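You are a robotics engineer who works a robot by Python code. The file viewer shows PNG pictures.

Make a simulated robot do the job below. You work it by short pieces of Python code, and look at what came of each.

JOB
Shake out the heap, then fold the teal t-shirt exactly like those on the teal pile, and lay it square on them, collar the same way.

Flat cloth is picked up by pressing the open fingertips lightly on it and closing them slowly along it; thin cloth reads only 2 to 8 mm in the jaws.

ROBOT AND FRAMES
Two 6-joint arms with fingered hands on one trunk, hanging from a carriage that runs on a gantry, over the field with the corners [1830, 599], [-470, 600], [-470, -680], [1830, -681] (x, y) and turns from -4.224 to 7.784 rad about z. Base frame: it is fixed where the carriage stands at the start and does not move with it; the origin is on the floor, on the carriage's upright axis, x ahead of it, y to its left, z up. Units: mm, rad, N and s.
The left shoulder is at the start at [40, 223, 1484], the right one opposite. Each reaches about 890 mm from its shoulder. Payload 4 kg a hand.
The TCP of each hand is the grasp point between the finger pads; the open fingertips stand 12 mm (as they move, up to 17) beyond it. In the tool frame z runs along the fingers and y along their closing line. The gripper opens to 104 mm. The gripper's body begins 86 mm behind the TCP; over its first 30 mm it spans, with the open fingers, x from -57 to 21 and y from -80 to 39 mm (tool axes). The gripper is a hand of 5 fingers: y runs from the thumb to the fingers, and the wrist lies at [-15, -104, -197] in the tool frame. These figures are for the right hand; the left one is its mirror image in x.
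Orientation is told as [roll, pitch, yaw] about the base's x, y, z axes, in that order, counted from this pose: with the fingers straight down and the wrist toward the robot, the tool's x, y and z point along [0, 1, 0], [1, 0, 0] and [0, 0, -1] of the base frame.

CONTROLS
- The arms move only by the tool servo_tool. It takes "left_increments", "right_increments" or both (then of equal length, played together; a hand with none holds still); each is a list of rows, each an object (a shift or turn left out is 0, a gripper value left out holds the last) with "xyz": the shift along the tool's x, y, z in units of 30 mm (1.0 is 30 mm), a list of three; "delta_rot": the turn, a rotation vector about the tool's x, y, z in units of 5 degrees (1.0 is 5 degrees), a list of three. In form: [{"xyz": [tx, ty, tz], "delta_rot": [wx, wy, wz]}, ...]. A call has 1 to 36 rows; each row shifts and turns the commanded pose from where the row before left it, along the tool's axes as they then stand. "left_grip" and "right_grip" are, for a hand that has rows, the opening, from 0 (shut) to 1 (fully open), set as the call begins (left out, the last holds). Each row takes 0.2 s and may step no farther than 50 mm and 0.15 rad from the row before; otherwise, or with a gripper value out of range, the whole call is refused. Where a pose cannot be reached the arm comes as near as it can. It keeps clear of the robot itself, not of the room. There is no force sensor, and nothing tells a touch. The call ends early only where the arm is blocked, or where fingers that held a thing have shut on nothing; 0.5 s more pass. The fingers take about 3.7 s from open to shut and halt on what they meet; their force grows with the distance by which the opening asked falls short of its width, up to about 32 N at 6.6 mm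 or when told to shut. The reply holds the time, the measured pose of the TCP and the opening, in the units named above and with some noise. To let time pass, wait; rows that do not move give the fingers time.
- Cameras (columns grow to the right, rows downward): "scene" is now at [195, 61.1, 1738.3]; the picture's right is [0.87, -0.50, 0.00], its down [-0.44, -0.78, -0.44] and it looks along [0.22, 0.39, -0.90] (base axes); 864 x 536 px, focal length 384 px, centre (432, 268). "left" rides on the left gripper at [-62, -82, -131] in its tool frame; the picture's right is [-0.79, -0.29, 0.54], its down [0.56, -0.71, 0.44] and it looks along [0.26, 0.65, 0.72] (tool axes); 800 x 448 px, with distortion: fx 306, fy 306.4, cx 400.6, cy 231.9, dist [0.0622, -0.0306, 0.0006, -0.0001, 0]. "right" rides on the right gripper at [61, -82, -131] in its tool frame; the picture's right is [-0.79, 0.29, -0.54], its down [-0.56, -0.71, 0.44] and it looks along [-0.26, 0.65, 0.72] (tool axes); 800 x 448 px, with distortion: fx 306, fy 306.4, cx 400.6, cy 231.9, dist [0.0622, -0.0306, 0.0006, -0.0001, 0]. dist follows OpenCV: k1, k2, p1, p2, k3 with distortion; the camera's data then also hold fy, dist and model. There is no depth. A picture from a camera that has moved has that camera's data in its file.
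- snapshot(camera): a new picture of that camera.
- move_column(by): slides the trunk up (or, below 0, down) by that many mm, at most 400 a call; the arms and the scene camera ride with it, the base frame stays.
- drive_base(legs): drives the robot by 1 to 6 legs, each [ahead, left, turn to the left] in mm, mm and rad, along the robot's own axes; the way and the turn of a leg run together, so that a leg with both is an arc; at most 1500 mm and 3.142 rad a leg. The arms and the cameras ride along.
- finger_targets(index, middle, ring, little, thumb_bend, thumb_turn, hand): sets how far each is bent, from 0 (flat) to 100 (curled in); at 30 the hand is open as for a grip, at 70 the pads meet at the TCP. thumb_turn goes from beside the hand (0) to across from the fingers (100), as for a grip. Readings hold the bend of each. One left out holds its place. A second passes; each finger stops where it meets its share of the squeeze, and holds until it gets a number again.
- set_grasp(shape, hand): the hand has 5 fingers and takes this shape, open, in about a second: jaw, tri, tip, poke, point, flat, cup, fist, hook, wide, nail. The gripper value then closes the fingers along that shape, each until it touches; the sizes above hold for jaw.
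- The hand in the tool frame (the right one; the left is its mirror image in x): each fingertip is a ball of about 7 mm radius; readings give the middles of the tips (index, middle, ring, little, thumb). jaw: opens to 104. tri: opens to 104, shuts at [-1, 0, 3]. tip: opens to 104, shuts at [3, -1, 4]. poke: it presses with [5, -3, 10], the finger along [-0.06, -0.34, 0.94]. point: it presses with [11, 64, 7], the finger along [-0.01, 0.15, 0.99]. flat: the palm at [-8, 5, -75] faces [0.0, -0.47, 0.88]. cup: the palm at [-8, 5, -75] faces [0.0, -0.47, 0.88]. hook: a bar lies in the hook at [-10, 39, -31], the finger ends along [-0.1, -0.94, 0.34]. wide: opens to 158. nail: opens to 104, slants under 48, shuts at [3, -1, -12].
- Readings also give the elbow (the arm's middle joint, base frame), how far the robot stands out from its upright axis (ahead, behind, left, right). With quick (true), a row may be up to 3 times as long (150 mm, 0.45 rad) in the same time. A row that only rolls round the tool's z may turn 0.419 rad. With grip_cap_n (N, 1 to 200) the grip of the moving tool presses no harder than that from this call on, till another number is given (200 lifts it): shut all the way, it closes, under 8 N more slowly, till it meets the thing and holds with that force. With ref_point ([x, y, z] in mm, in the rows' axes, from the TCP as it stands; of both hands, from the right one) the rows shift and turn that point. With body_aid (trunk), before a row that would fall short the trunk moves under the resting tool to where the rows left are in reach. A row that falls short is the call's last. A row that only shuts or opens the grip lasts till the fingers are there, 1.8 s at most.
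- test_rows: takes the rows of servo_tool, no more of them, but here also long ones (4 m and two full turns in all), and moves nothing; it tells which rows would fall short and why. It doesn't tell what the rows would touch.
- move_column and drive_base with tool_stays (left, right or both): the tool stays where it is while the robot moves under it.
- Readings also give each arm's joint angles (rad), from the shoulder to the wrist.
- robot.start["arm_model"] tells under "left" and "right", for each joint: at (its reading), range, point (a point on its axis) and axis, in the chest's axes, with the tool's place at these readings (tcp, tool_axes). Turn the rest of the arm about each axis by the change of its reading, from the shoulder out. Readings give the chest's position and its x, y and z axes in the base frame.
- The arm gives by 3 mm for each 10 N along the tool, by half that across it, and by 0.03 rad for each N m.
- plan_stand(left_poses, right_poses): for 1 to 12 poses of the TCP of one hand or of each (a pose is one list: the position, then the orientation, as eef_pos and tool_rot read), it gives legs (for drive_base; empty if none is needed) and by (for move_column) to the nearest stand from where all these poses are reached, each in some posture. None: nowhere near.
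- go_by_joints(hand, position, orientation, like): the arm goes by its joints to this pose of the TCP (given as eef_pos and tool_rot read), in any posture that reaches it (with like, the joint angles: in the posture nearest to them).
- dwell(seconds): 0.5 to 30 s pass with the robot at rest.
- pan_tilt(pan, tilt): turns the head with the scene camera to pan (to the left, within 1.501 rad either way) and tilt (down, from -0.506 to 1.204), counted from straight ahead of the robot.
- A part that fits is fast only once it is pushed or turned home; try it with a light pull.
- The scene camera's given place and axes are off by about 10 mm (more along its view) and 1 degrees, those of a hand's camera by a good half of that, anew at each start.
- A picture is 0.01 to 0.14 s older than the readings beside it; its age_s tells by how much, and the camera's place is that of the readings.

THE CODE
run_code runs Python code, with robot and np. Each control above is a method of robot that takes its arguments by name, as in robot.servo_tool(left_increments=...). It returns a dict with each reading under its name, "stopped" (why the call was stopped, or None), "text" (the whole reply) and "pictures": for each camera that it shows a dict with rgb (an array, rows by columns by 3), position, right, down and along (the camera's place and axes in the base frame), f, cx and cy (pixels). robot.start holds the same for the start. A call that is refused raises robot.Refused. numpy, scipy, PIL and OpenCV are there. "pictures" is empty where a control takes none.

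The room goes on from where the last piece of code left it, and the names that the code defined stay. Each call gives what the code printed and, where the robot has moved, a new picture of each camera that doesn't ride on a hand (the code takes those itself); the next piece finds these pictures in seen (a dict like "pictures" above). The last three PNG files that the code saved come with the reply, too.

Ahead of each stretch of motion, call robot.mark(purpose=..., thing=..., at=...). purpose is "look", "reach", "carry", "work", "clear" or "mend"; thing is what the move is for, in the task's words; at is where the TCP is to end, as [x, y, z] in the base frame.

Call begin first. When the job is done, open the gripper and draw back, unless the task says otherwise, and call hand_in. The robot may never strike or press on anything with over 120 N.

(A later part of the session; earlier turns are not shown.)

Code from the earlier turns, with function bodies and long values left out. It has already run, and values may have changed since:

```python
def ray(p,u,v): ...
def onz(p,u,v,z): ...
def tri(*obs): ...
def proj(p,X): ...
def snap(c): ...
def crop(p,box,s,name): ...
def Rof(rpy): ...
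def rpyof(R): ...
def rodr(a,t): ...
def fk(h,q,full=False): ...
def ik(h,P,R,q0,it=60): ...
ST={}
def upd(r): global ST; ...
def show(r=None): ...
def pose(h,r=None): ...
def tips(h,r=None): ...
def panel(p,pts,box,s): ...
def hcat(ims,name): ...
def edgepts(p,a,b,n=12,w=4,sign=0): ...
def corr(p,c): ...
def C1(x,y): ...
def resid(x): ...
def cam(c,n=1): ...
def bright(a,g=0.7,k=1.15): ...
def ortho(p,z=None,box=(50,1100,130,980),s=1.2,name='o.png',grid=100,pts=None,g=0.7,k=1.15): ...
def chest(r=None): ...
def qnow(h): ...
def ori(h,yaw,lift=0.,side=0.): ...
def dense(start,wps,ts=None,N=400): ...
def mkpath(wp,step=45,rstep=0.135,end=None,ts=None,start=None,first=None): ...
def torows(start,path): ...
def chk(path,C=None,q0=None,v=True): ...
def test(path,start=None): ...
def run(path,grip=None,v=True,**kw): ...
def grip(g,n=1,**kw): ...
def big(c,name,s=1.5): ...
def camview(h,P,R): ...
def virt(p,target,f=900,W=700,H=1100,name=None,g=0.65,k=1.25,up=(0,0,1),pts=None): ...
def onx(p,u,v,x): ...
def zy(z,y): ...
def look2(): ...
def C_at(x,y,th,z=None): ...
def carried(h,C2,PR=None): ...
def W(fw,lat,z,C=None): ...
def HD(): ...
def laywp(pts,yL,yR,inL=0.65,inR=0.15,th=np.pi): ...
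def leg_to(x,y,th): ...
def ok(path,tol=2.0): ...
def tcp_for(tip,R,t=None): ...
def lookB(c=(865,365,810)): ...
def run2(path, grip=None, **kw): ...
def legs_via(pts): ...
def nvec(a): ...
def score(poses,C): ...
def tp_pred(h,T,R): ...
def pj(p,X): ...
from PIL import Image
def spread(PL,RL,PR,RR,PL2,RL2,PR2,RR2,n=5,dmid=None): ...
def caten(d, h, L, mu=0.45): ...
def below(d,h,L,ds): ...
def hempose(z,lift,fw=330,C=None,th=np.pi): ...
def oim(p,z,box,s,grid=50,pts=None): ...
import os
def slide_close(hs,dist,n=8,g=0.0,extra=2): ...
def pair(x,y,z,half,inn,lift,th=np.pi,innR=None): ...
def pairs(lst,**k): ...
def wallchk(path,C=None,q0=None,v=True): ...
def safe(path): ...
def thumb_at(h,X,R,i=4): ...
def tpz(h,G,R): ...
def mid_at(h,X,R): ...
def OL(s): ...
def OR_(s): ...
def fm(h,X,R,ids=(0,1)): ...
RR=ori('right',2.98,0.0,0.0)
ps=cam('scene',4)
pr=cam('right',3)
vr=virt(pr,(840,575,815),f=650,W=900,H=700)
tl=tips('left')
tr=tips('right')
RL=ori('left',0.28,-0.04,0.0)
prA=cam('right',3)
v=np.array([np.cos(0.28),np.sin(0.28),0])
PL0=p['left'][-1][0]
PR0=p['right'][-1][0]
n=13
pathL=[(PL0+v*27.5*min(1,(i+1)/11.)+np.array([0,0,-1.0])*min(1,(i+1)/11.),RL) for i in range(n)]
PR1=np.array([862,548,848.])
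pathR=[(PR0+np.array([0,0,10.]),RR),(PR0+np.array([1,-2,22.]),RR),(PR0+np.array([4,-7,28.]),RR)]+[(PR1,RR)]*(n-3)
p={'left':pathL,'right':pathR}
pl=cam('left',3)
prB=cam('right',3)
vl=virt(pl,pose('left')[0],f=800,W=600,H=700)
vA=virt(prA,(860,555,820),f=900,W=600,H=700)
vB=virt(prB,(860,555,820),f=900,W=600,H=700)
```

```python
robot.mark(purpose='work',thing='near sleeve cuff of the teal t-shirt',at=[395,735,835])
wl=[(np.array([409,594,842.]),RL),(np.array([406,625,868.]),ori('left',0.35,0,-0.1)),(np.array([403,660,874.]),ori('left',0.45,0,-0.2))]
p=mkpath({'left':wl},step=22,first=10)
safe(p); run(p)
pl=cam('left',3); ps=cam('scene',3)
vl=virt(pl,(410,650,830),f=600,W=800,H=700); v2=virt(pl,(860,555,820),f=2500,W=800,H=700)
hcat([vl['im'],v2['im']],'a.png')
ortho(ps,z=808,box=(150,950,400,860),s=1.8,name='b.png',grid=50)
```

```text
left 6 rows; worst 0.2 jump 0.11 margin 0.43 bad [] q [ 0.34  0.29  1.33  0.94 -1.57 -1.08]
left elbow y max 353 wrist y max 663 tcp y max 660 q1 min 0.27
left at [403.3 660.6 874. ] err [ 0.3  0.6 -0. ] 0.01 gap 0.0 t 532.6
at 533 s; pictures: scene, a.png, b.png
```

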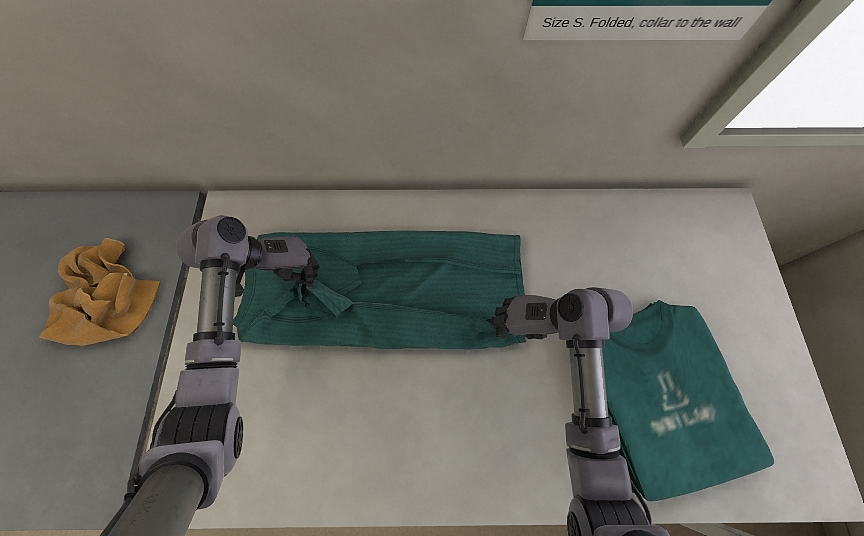

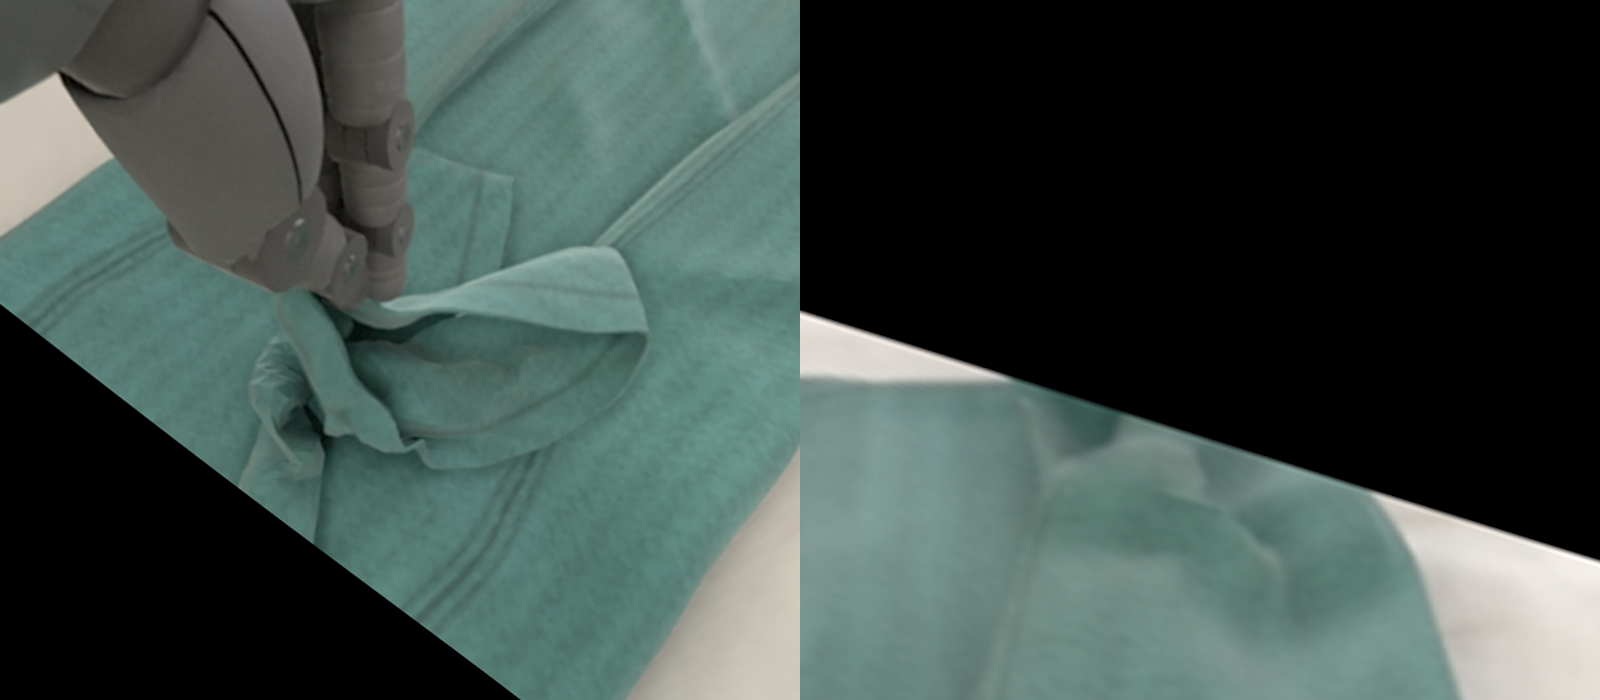

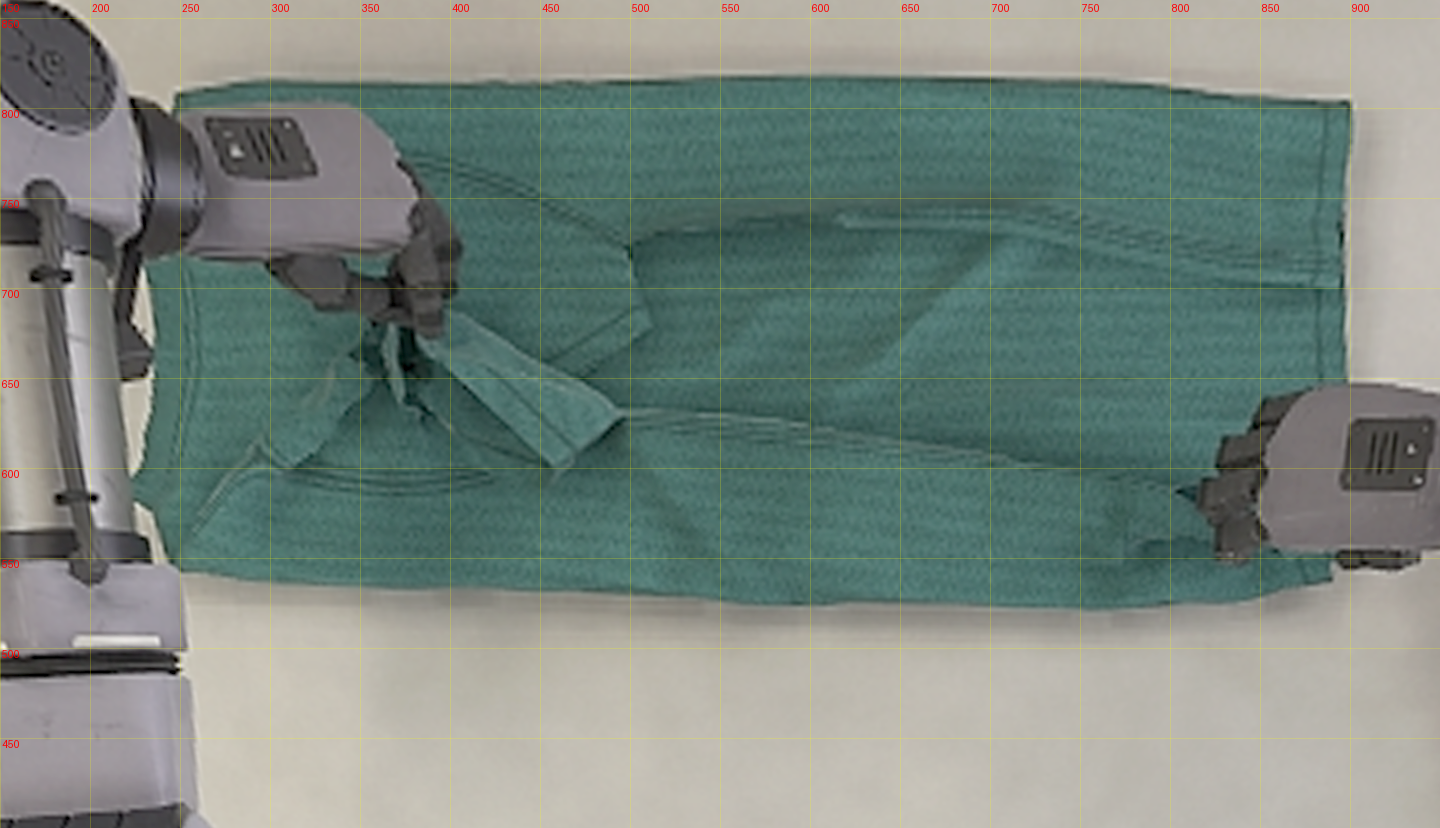

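```python
wl=[(np.array([404,695,862.]),ori('left',0.6,-0.05,-0.22)),(np.array([406,718,836.]),ori('left',0.7,-0.1,-0.22))]
p=mkpath({'left':wl},step=20,end=10)
safe(p); run(p)
pl=cam('left',3); ps=cam('scene',3)
vl=virt(pl,(410,690,820),f=600,W=800,H=700); vs=virt(ps,(400,660,815),f=2000,W=800,H=700,up=(0,1,0))
hcat([vl['im'],vs['im']],'a.png')
ortho(ps,z=808,box=(150,950,400,860),s=1.8,name='b.png',grid=50)
```

```text
left 5 rows; worst 0.0 jump 0.1 margin 0.47 bad [] q [ 0.55  0.2   0.92  0.75 -1.36 -1.02]
left elbow y max 417 wrist y max 709 tcp y max 718 q1 min 0.2
left at [405.3 717.4 836. ] err [-0.7 -0.6  0. ] 0.006 gap 0.0 t 537.0
at 537 s; pictures: scene, a.png, b.png
```

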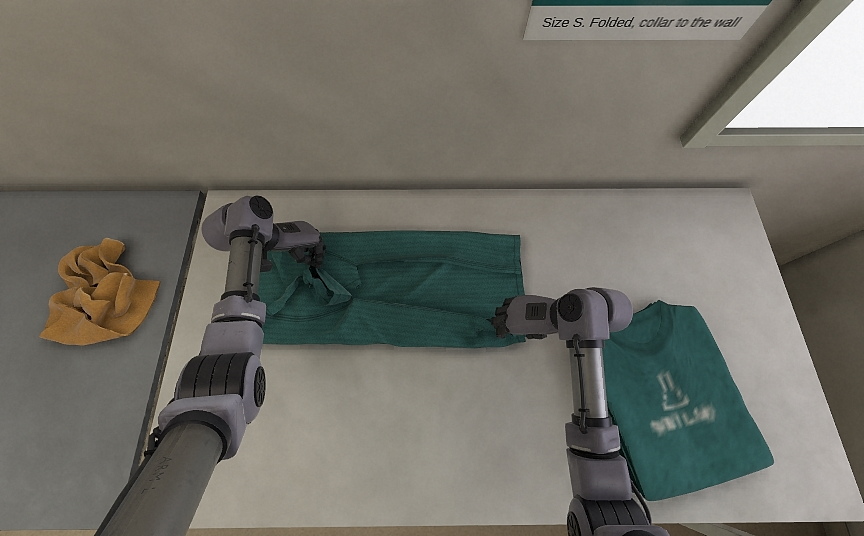

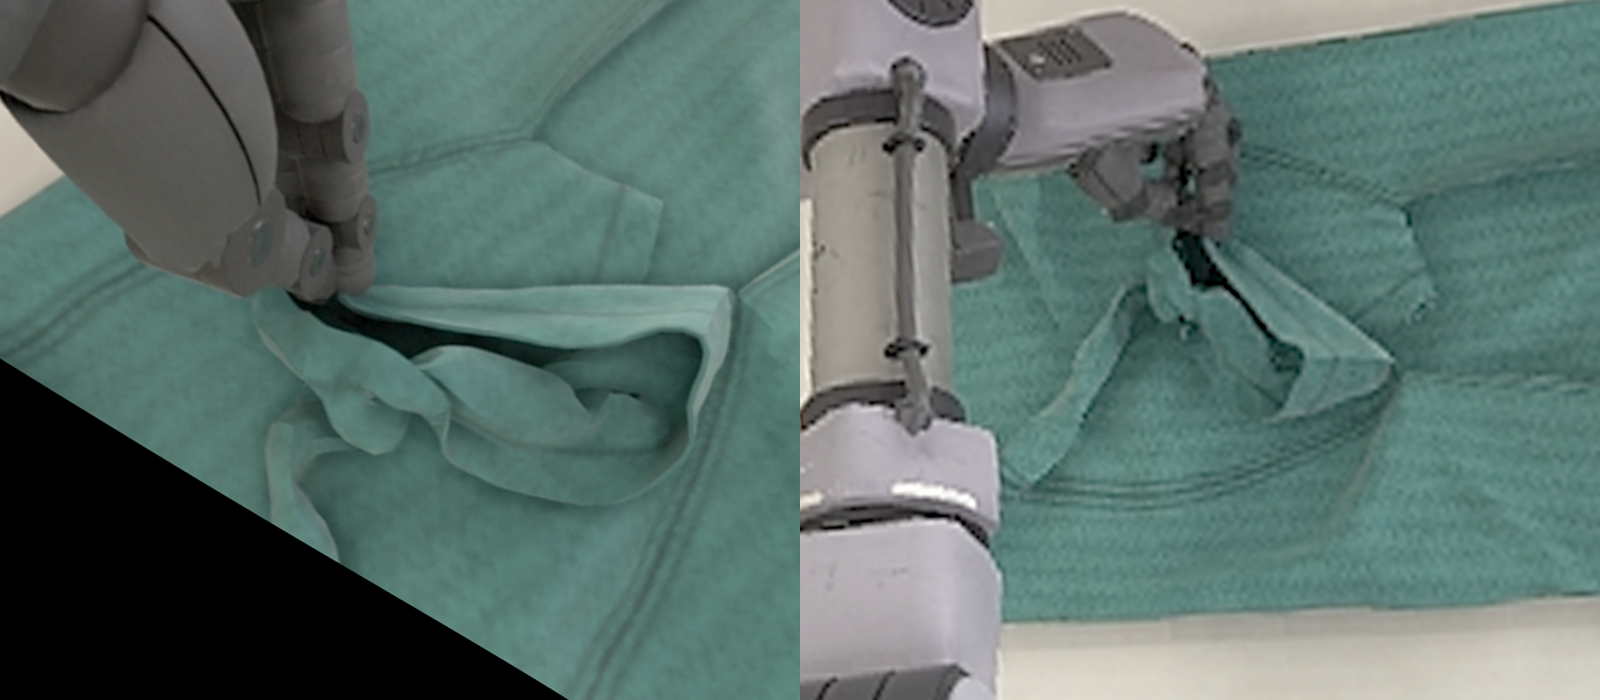

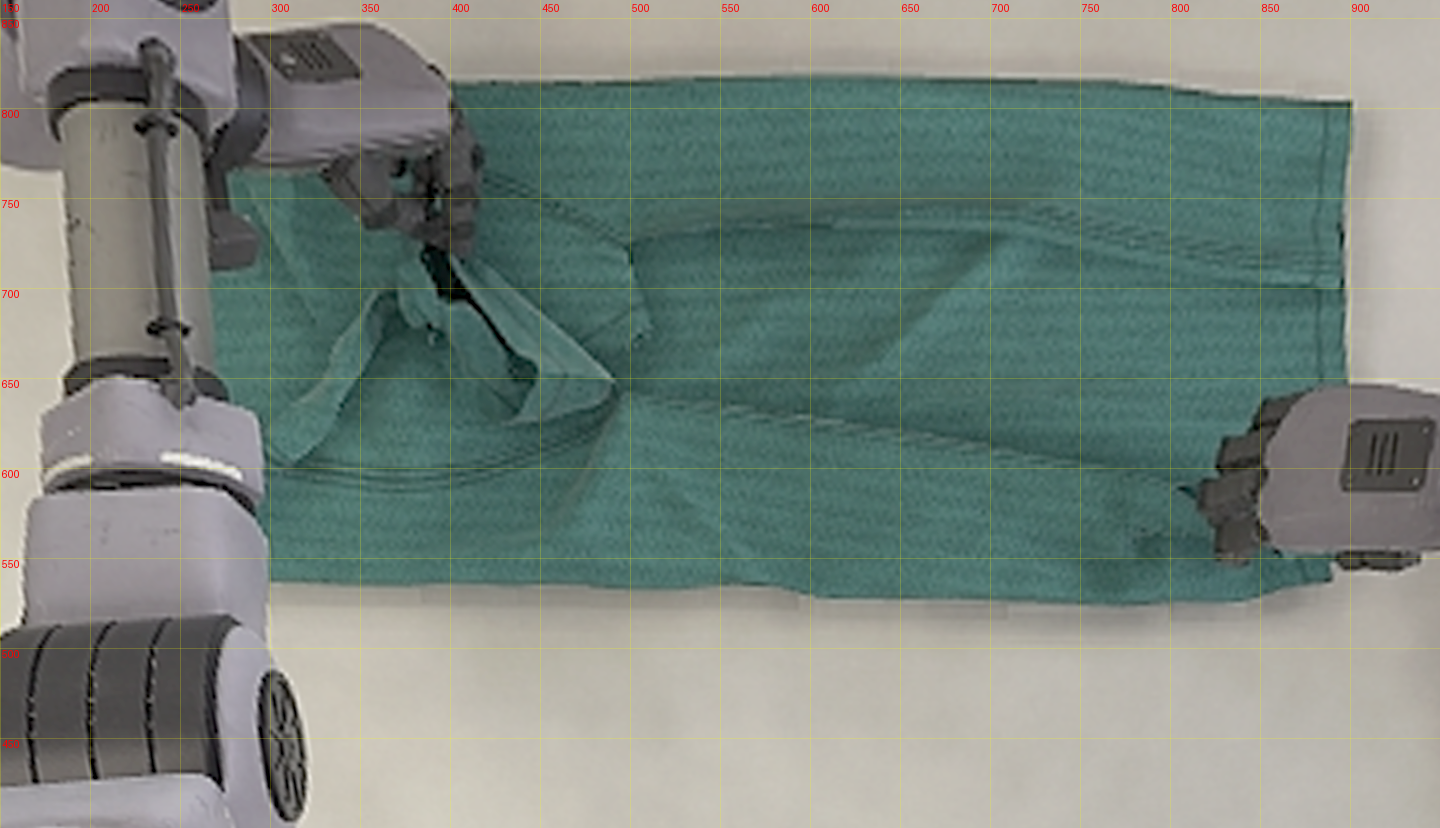

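```python
robot.mark(purpose='work',thing='near sleeve cuff and hem corner of the teal t-shirt',at=[868,560,821])
RL1=ori('left',0.7,-0.1,-0.22); RF=ori('left',1.45,-0.45,0)
RR=ori('right',3.02,0.0,0.0)
a=[pose('left'),(np.array([406,720,835.]),RL1),(np.array([406,721,842.]),RL1)]
b=mkpath({'left':[(np.array([404,715,872.]),ori('left',0.75,-0.12,-0.18)),(np.array([385,620,905.]),ori('left',1.2,-0.3,-0.05)),(np.array([372,545,905.]),RF)]},step=35,first=14,start={'left':a[-1]})['left']
pathL=a+b
PR1=np.array([868,559,840.]); P0=pose('right')[0]; n=len(pathL)
pathR=[(P0+(PR1-P0)*min(1,(i+1)/5),RR) for i in range(n)]
p={'left':pathL,'right':pathR}
safe(p); run2(p,grip={'left':0.4,'right':0.29})
r=upd(robot.set_grasp(shape='flat',hand='left')); print(ST['left_fingertips'],tips('left').round(0))
pl=cam('left',3); pr=cam('right',3); ps=cam('scene',3); tr=tips('right'); print(tr.round(0))
hcat([oim(pl,820,(280,520,560,800),3.3,20),oim(pr,820,(760,940,490,670),4.4,20,pts=tr[[0,1,2,4]])],'a.png'); os.remove('_t.png')
vl=virt(pl,(400,690,820),f=900,W=800,H=700); vs=virt(ps,(400,690,815),f=2400,W=800,H=700,up=(0,1,0))
hcat([vl['im'],vs['im']],'b.png')
```

```text
left 11 rows; worst 0.1 jump 0.18 margin 0.32 bad [] q [-0.04  0.16  1.93  0.18 -1.69 -0.05]
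right 11 rows; worst 0.2 jump 0.03 margin 0.37 bad [] q [ 0.01  0.05  1.71  0.69 -1.62 -1.38]
left elbow y max 420 wrist y max 712 tcp y max 721 q1 min 0.16
right elbow y max 246 wrist y max 561 tcp y max 559 q1 min 0.03
left at [372.1 544.8 905. ] err [ 0.1 -0.2  0. ] 0.007 gap 43.1 t 539.8
right at [868.  558.9 839.9] err [ 0.  -0.1 -0.1] 0.006 gap 28.2 t 539.8
[[-15.4, 92.3, -20.3], [10.2, 98.6, -11.6], [35.1, 94.1, -21.2], [58.6, 68.8, -30.1], [-45.5, 52.5, -45.8]] [[398. 634. 883.]
 [373. 639. 873.]
 [349. 642. 883.]
 [323. 626. 902.]
 [425. 606. 924.]]
[[845. 555. 836.]
 [847. 572. 836.]
 [848. 589. 838.]
 [851. 609. 851.]
 [890. 556. 837.]]
at 541 s; pictures: scene, a.png, b.png
```

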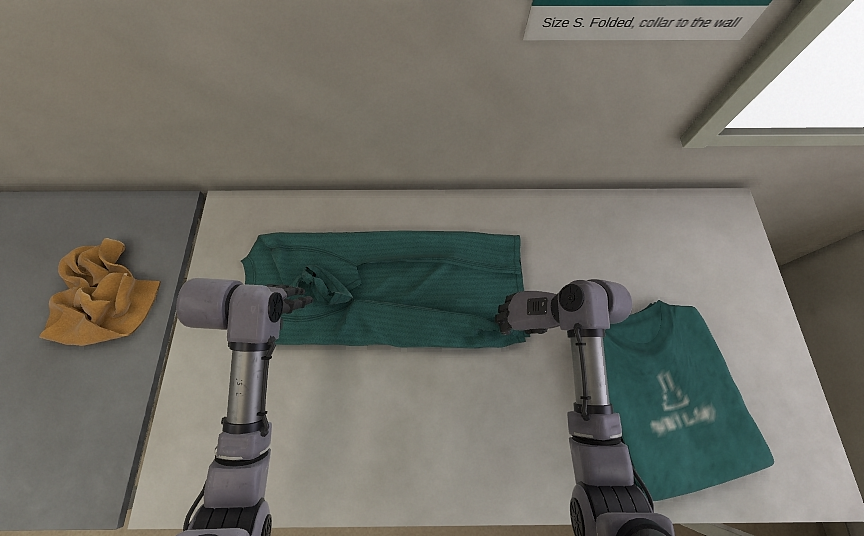

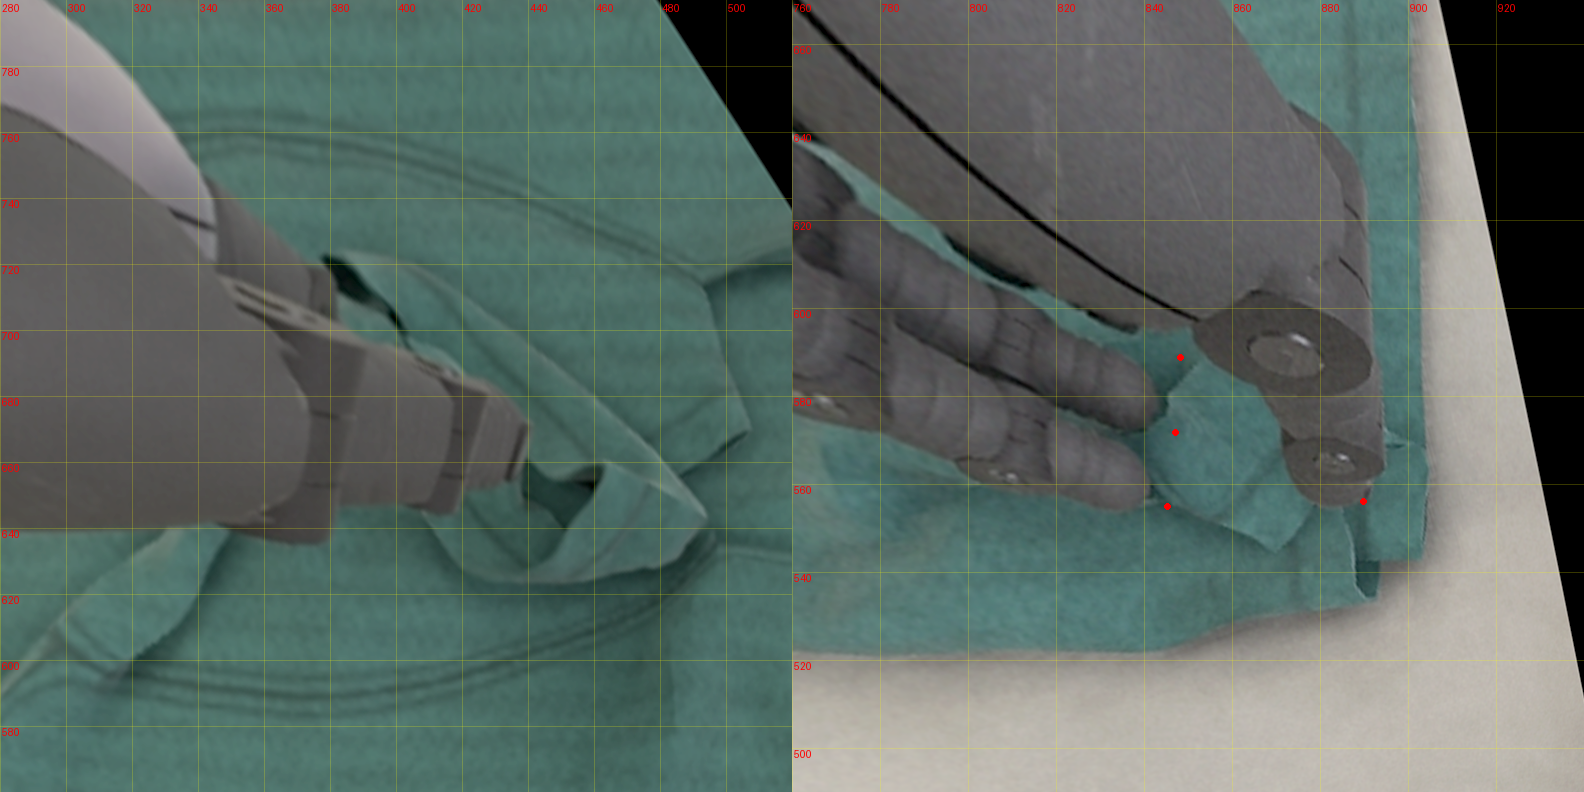

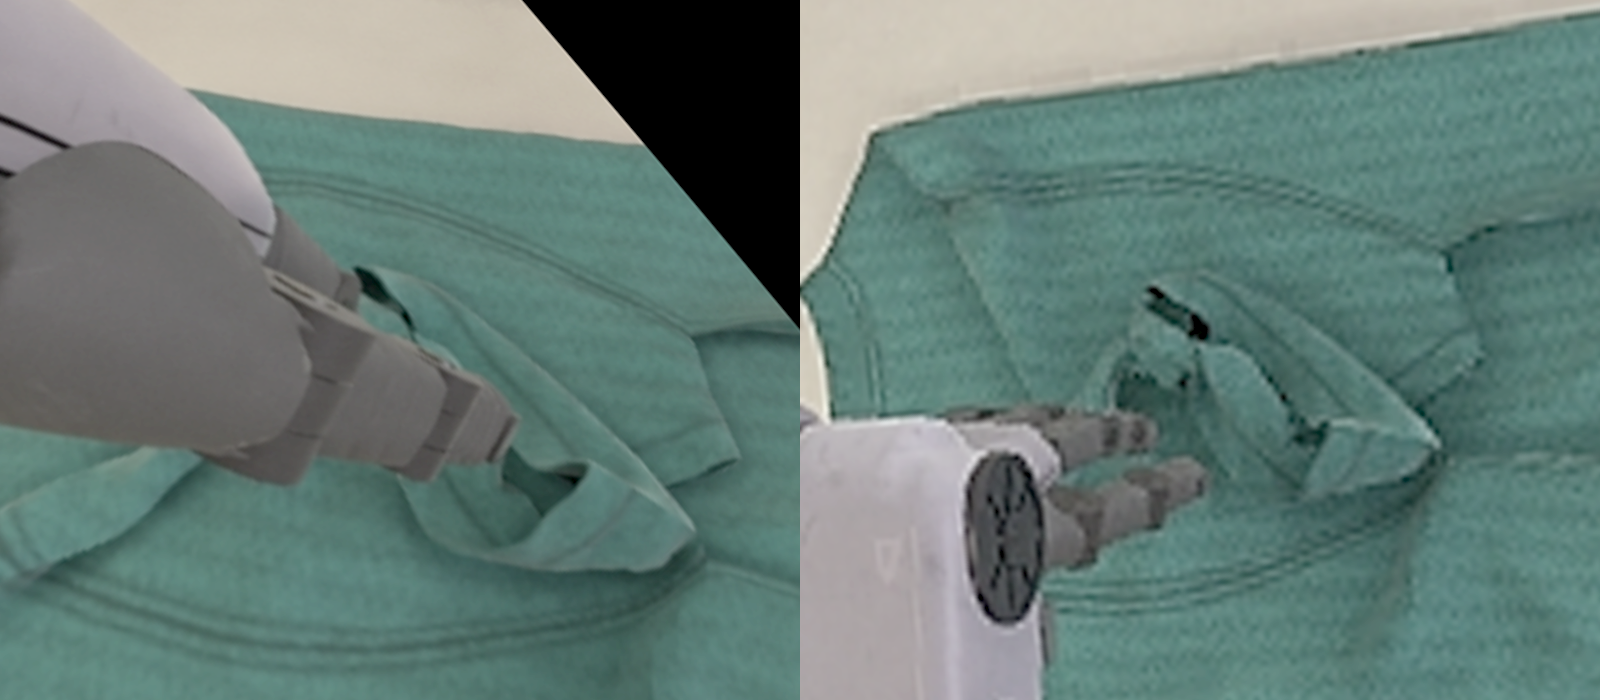

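```python
print(ST['left_bend'])
r=upd(robot.finger_targets(index=15,ring=15,hand='left')); print(ST['left_bend'],ST['left_fingertips'],tips('left').round(0))
RR=ori('right',3.02,-0.1,0.0)
robot.mark(purpose='reach',thing='near hem corner of the teal t-shirt',at=[860,562,821])
p=mkpath({'right':[(fm('right',[852,566,816.3],RR),RR)]},end=7)
safe(p); run(p); print(tips('right').round(1))
slide_close(['right'],14,n=7)
pr=cam('right',3); vr=virt(pr,pose('right')[0],f=800,W=800,H=700,name='a.png'); print(tips('right').round(1))
```

```text
[4.0, 5.0, 3.0, 11.0, 73.0, 5.0]
[15.0, 0.0, 15.0, 0.0, 32.0, 0.0] [[-13.0, 78.6, -8.9], [10.4, 105.6, -18.9], [32.8, 79.8, -8.5], [59.2, 75.1, -36.2], [-41.1, 56.9, -47.6]] [[394. 617. 879.]
 [374. 648. 876.]
 [349. 624. 878.]
 [323. 635. 905.]
 [422. 611. 923.]]
right 2 rows; worst 0.0 jump 0.09 margin 0.39 bad [] q [ 0.03 -0.01  1.65  0.53 -1.6  -1.42]
right elbow y max 253 wrist y max 566 tcp y max 561 q1 min -0.01
right at [872.9 560.8 823.2] err [-0.2 -0.7  0.7] 0.004 gap 28.2 t 542.4
[[850.9 557.  817. ]
 [852.6 573.8 817.2]
 [853.8 590.9 819.8]
 [855.  611.1 832.8]
 [895.1 558.1 822.8]]
right gap 0.0 pos [859.1, 563.3, 822.9] bend [70.0, 71.0, 72.0, 72.0, 70.0, 100.0] t 544.4 None
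[[856.3 556.7 819.2]
 [858.4 573.  818.8]
 [863.7 589.3 821.4]
 [861.8 605.6 834.7]
 [862.3 563.4 819.8]]
at 544 s; pictures: scene, a.png
```

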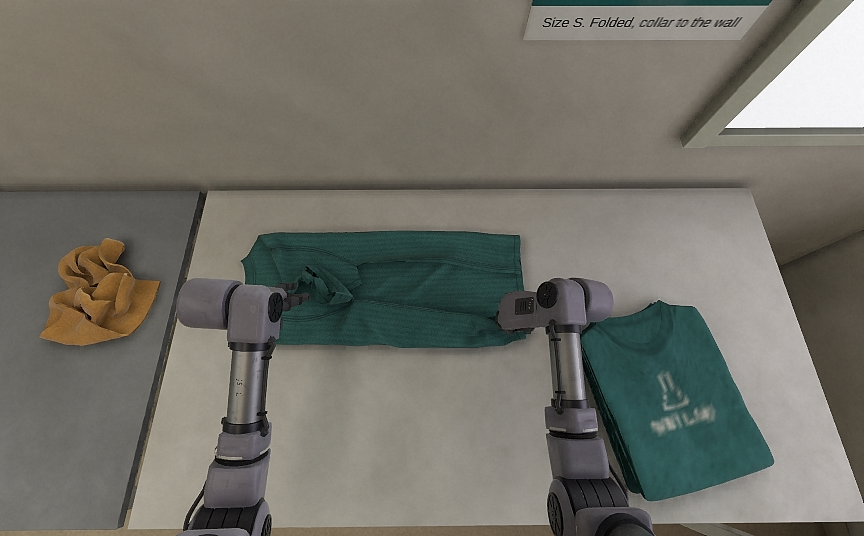

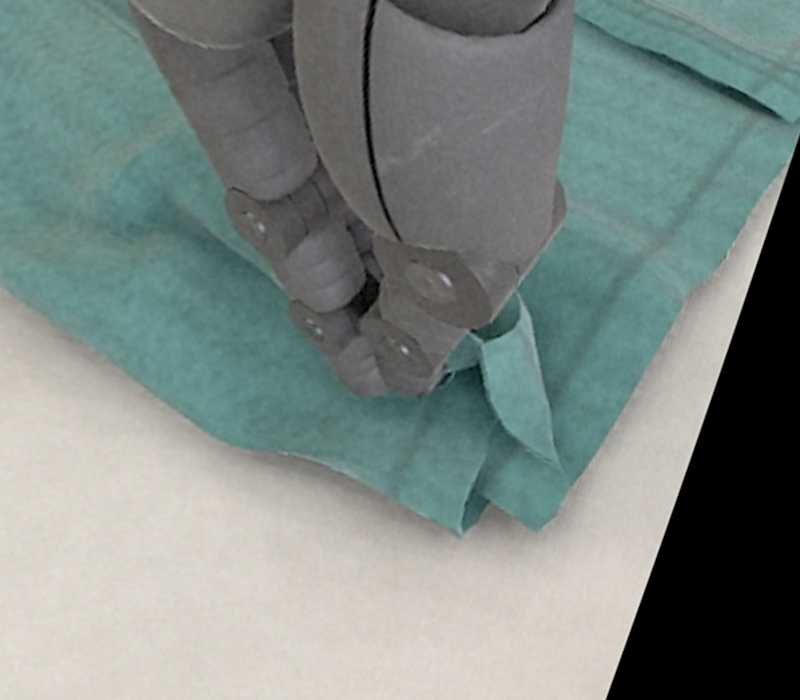

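```python
robot.mark(purpose='work',thing='near sleeve cuff and hem corner of the teal t-shirt',at=[884,600,828])
def mf(X,R): return fm('left',X,R,(1,))
wl=[(mf([383,632,845],RF),RF),(mf([384,642,819.5],RF),RF),(mf([388,700,819.5],RF),RF)]
pL=mkpath({'left':wl[:2]},step=25,end=10)['left']+mkpath({'left':wl[2:]},step=15,start={'left':wl[1]})['left']
n=len(pL)
wr=[(np.array([862,568,836.]),RR),(np.array([872,584,843.]),ori('right',3.02,-0.1,0.15)),(np.array([882,598,838.]),ori('right',3.02,-0.1,0.3))]
pR=mkpath({'right':wr},step=10)['right']; pR=pR+[pR[-1]]*(n-len(pR)); print(n,len(pR))
p={'left':pL,'right':pR}
safe(p); run(p)
pl=cam('left',3); pr=cam('right',3); ps=cam('scene',3)
ortho(ps,z=808,box=(150,950,400,860),s=1.8,name='a.png',grid=50)
vl=virt(pl,(400,690,820),f=800,W=800,H=700); vr=virt(pr,(865,580,820),f=700,W=800,H=700)
hcat([vl['im'],vr['im']],'b.png')
```

```text
8 8
left 8 rows; worst 0.1 jump 0.06 margin 0.36 bad [] q [ 0.1   0.08  1.6   0.1  -1.51 -0.11]
right 8 rows; worst 0.1 jump 0.13 margin 0.21 bad [] q [ 0.33  0.03  1.27  0.62 -1.8  -1.3 ]
left elbow y max 279 wrist y max 590 tcp y max 596 q1 min 0.08
right elbow y max 353 wrist y max 663 tcp y max 598 q1 min -0.04
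left at [385.9 596.9 848. ] err [ 0.   0.7 -0.4] 0.007 gap 37.8 t 546.5
right at [882.2 597.7 838.4] err [ 0.2 -0.3  0.4] 0.005 gap 0.0 t 546.5
at 547 s; pictures: scene, a.png, b.png
```

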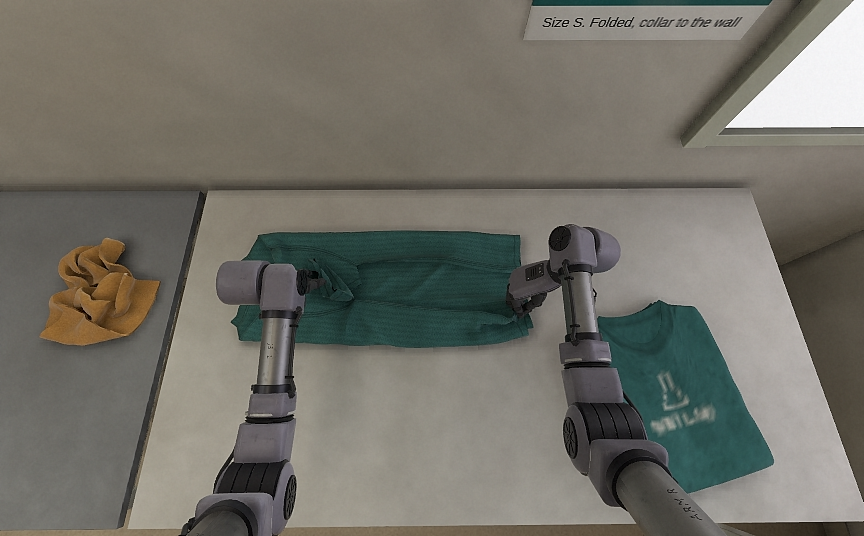

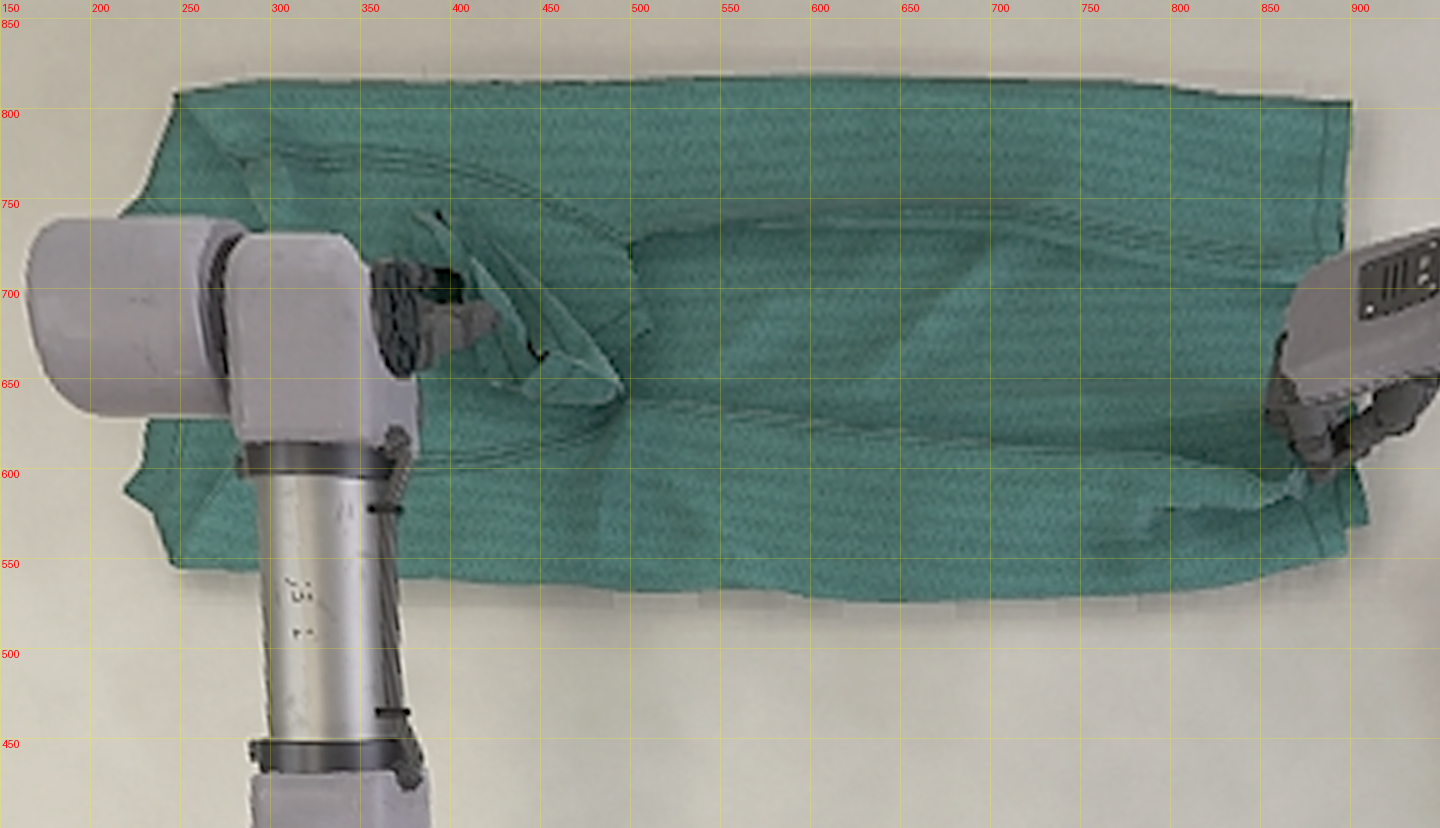

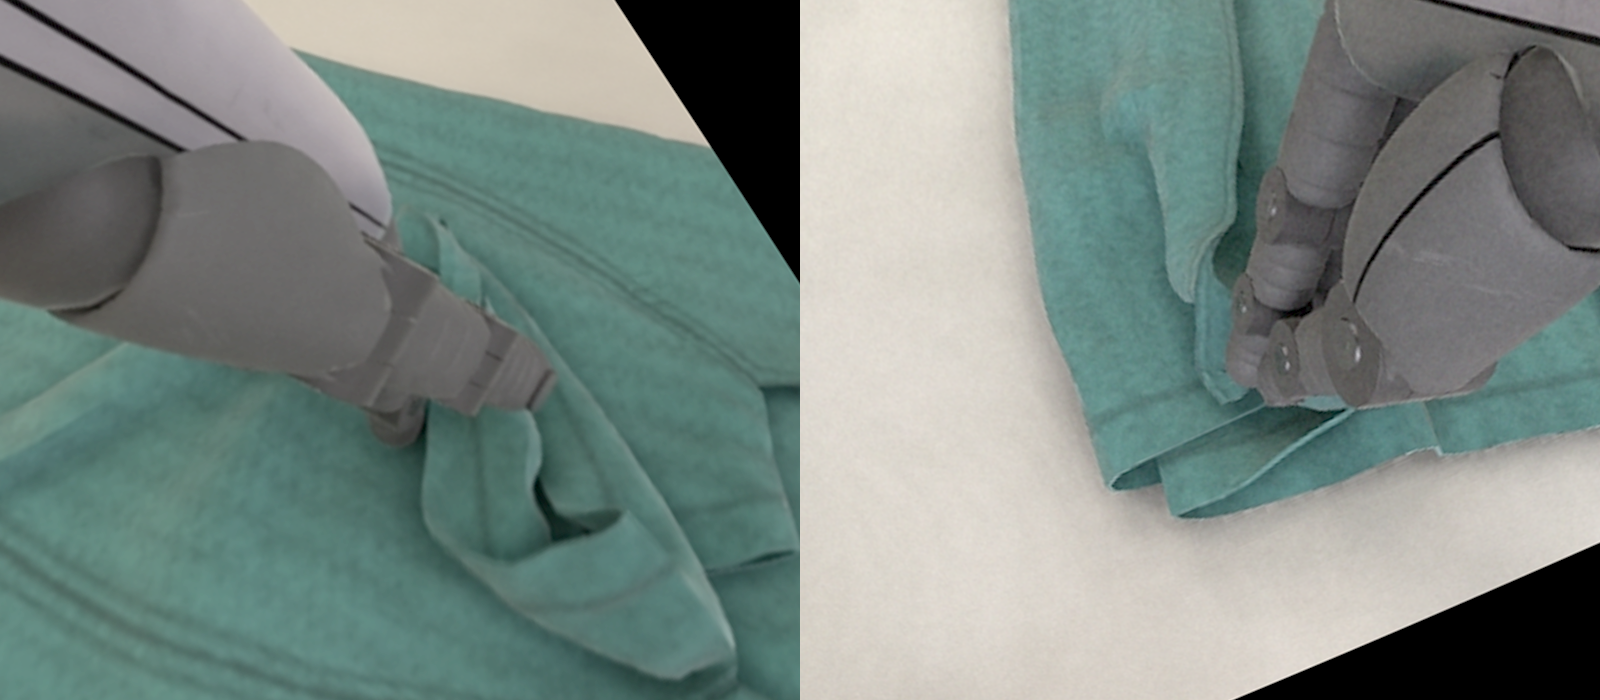

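```python
RF2=ori('left',1.15,-0.45,0)
wl=[(mf([408,716,819.5],ori('left',1.35,-0.45,0)),ori('left',1.35,-0.45,0)),(mf([450,738,819.5],RF2),RF2),(mf([474,746,821],RF2),RF2)]
pL=mkpath({'left':wl},step=15)['left']; n=len(pL)
RR3=ori('right',3.02,-0.1,0.3)
pR=mkpath({'right':[(np.array([884,588,827.]),RR3)]},step=6)['right']; pR=pR+[pR[-1]]*(n-len(pR))
p={'left':pL,'right':pR}
safe(p); run(p)
robot.mark(purpose='clear',thing='teal t-shirt',at=[880,590,880])
pL=mkpath({'left':[(mf([482,750,845],RF2),RF2),(mf([470,700,905],RF2),RF2)]},step=22)['left']; n=len(pL)
pR=[(np.array([884,589,827.5]),RR3),(np.array([884,592,830.]),RR3),(np.array([884,594,842.]),RR3)]
pR=pR+[(pR[-1][0]+(np.array([880,580,885.])-pR[-1][0])*(i+1)/(n-3),RR3) for i in range(n-3)]
p={'left':pL,'right':pR}
safe(p); run2(p,grip={'right':0.3})
pl=cam('left',3); pr=cam('right',3); ps=cam('scene',3)
ortho(ps,z=808,box=(150,950,400,860),s=1.8,name='a.png',grid=50)
vl=virt(pl,(440,690,820),f=800,W=800,H=700); vr=virt(pr,(865,580,820),f=900,W=800,H=700)
hcat([vl['im'],vr['im']],'b.png')
```

```text
left 6 rows; worst 0.0 jump 0.08 margin 0.34 bad [] q [ 0.27 -0.06  1.4   0.02 -1.49 -0.41]
right 6 rows; worst 0.0 jump 0.01 margin 0.22 bad [] q [ 0.3   0.03  1.28  0.62 -1.78 -1.32]
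left elbow y max 334 wrist y max 646 tcp y max 647 q1 min -0.06
right elbow y max 349 wrist y max 659 tcp y max 594 q1 min 0.03
left at [441.4 647.2 850.3] err [ 0.1 -0.3  0.4] 0.004 gap 37.8 t 548.3
right at [884.1 587.9 826.5] err [ 0.1 -0.1 -0.5] 0.007 gap 0.0 t 548.3
left 5 rows; worst 0.0 jump 0.1 margin 0.21 bad [] q [ 0.17 -0.07  1.8   0.01 -1.8  -0.41]
right 5 rows; worst 0.0 jump 0.12 margin 0.06 bad [] q [ 0.26  0.04  1.53  0.66 -1.94 -1.18]
left elbow y max 338 wrist y max 650 tcp y max 651 q1 min -0.08
right elbow y max 348 wrist y max 659 tcp y max 594 q1 min 0.04
left at [437.1 601.2 933.8] err [-0.2 -0.3 -0.1] 0.003 gap 37.8 t 549.9
right at [880.2 580.1 885.1] err [0.2 0.1 0.1] 0.006 gap 33.2 t 549.9
at 550 s; pictures: scene, a.png, b.png
```

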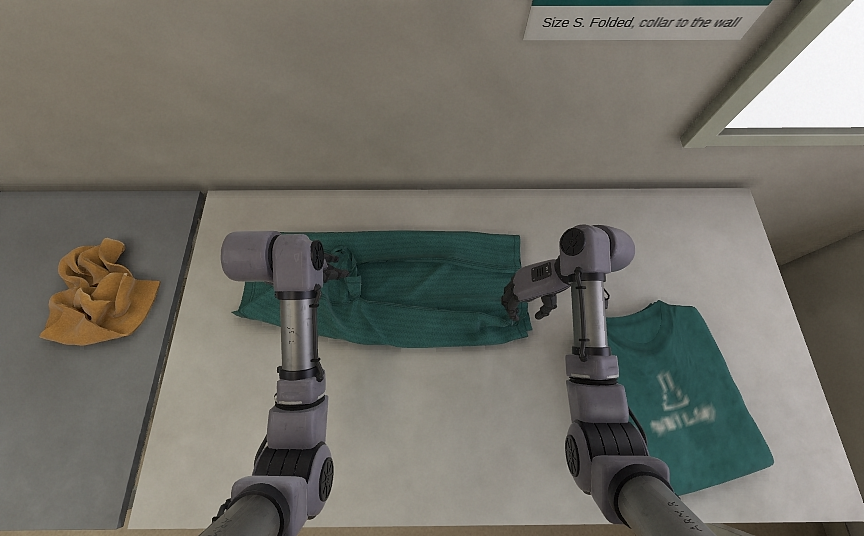

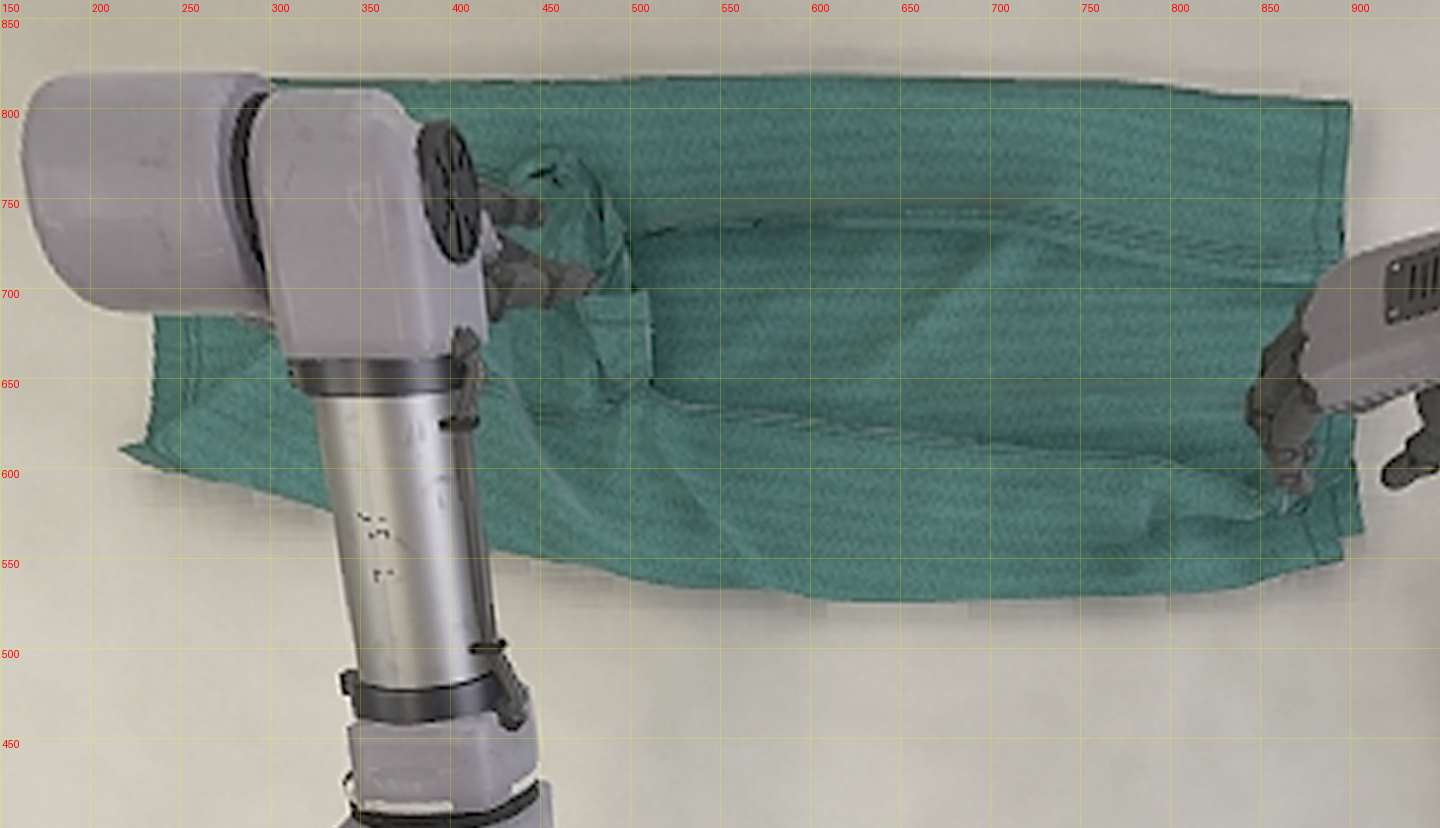

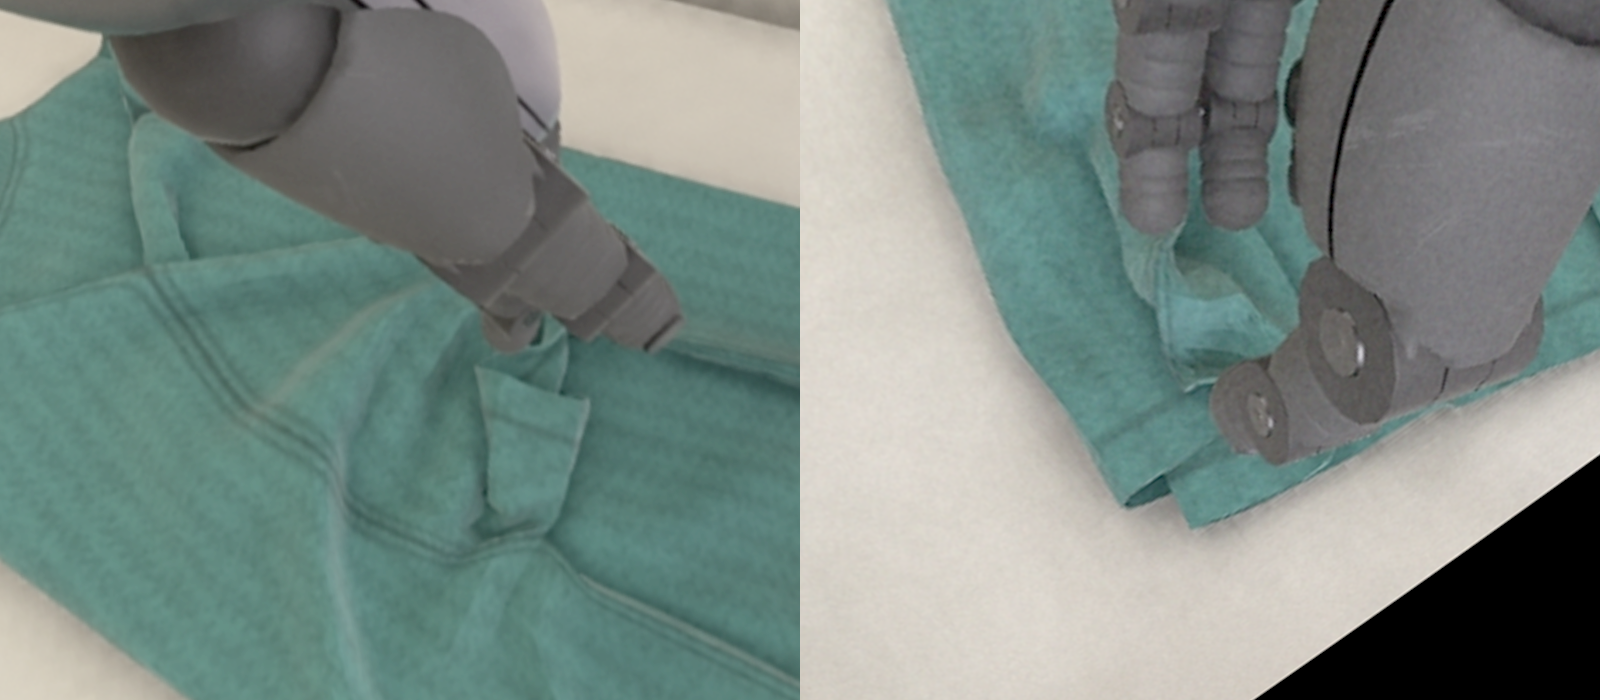

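```python
oim(pl,812,(180,580,480,840),2.6,20).save('a.png'); os.remove('_t.png')
Image.fromarray(bright(pl['rgb'])).resize((1600,896),Image.BICUBIC).save('b.png')
```

```text
at 550 s; pictures: a.png, b.png
```

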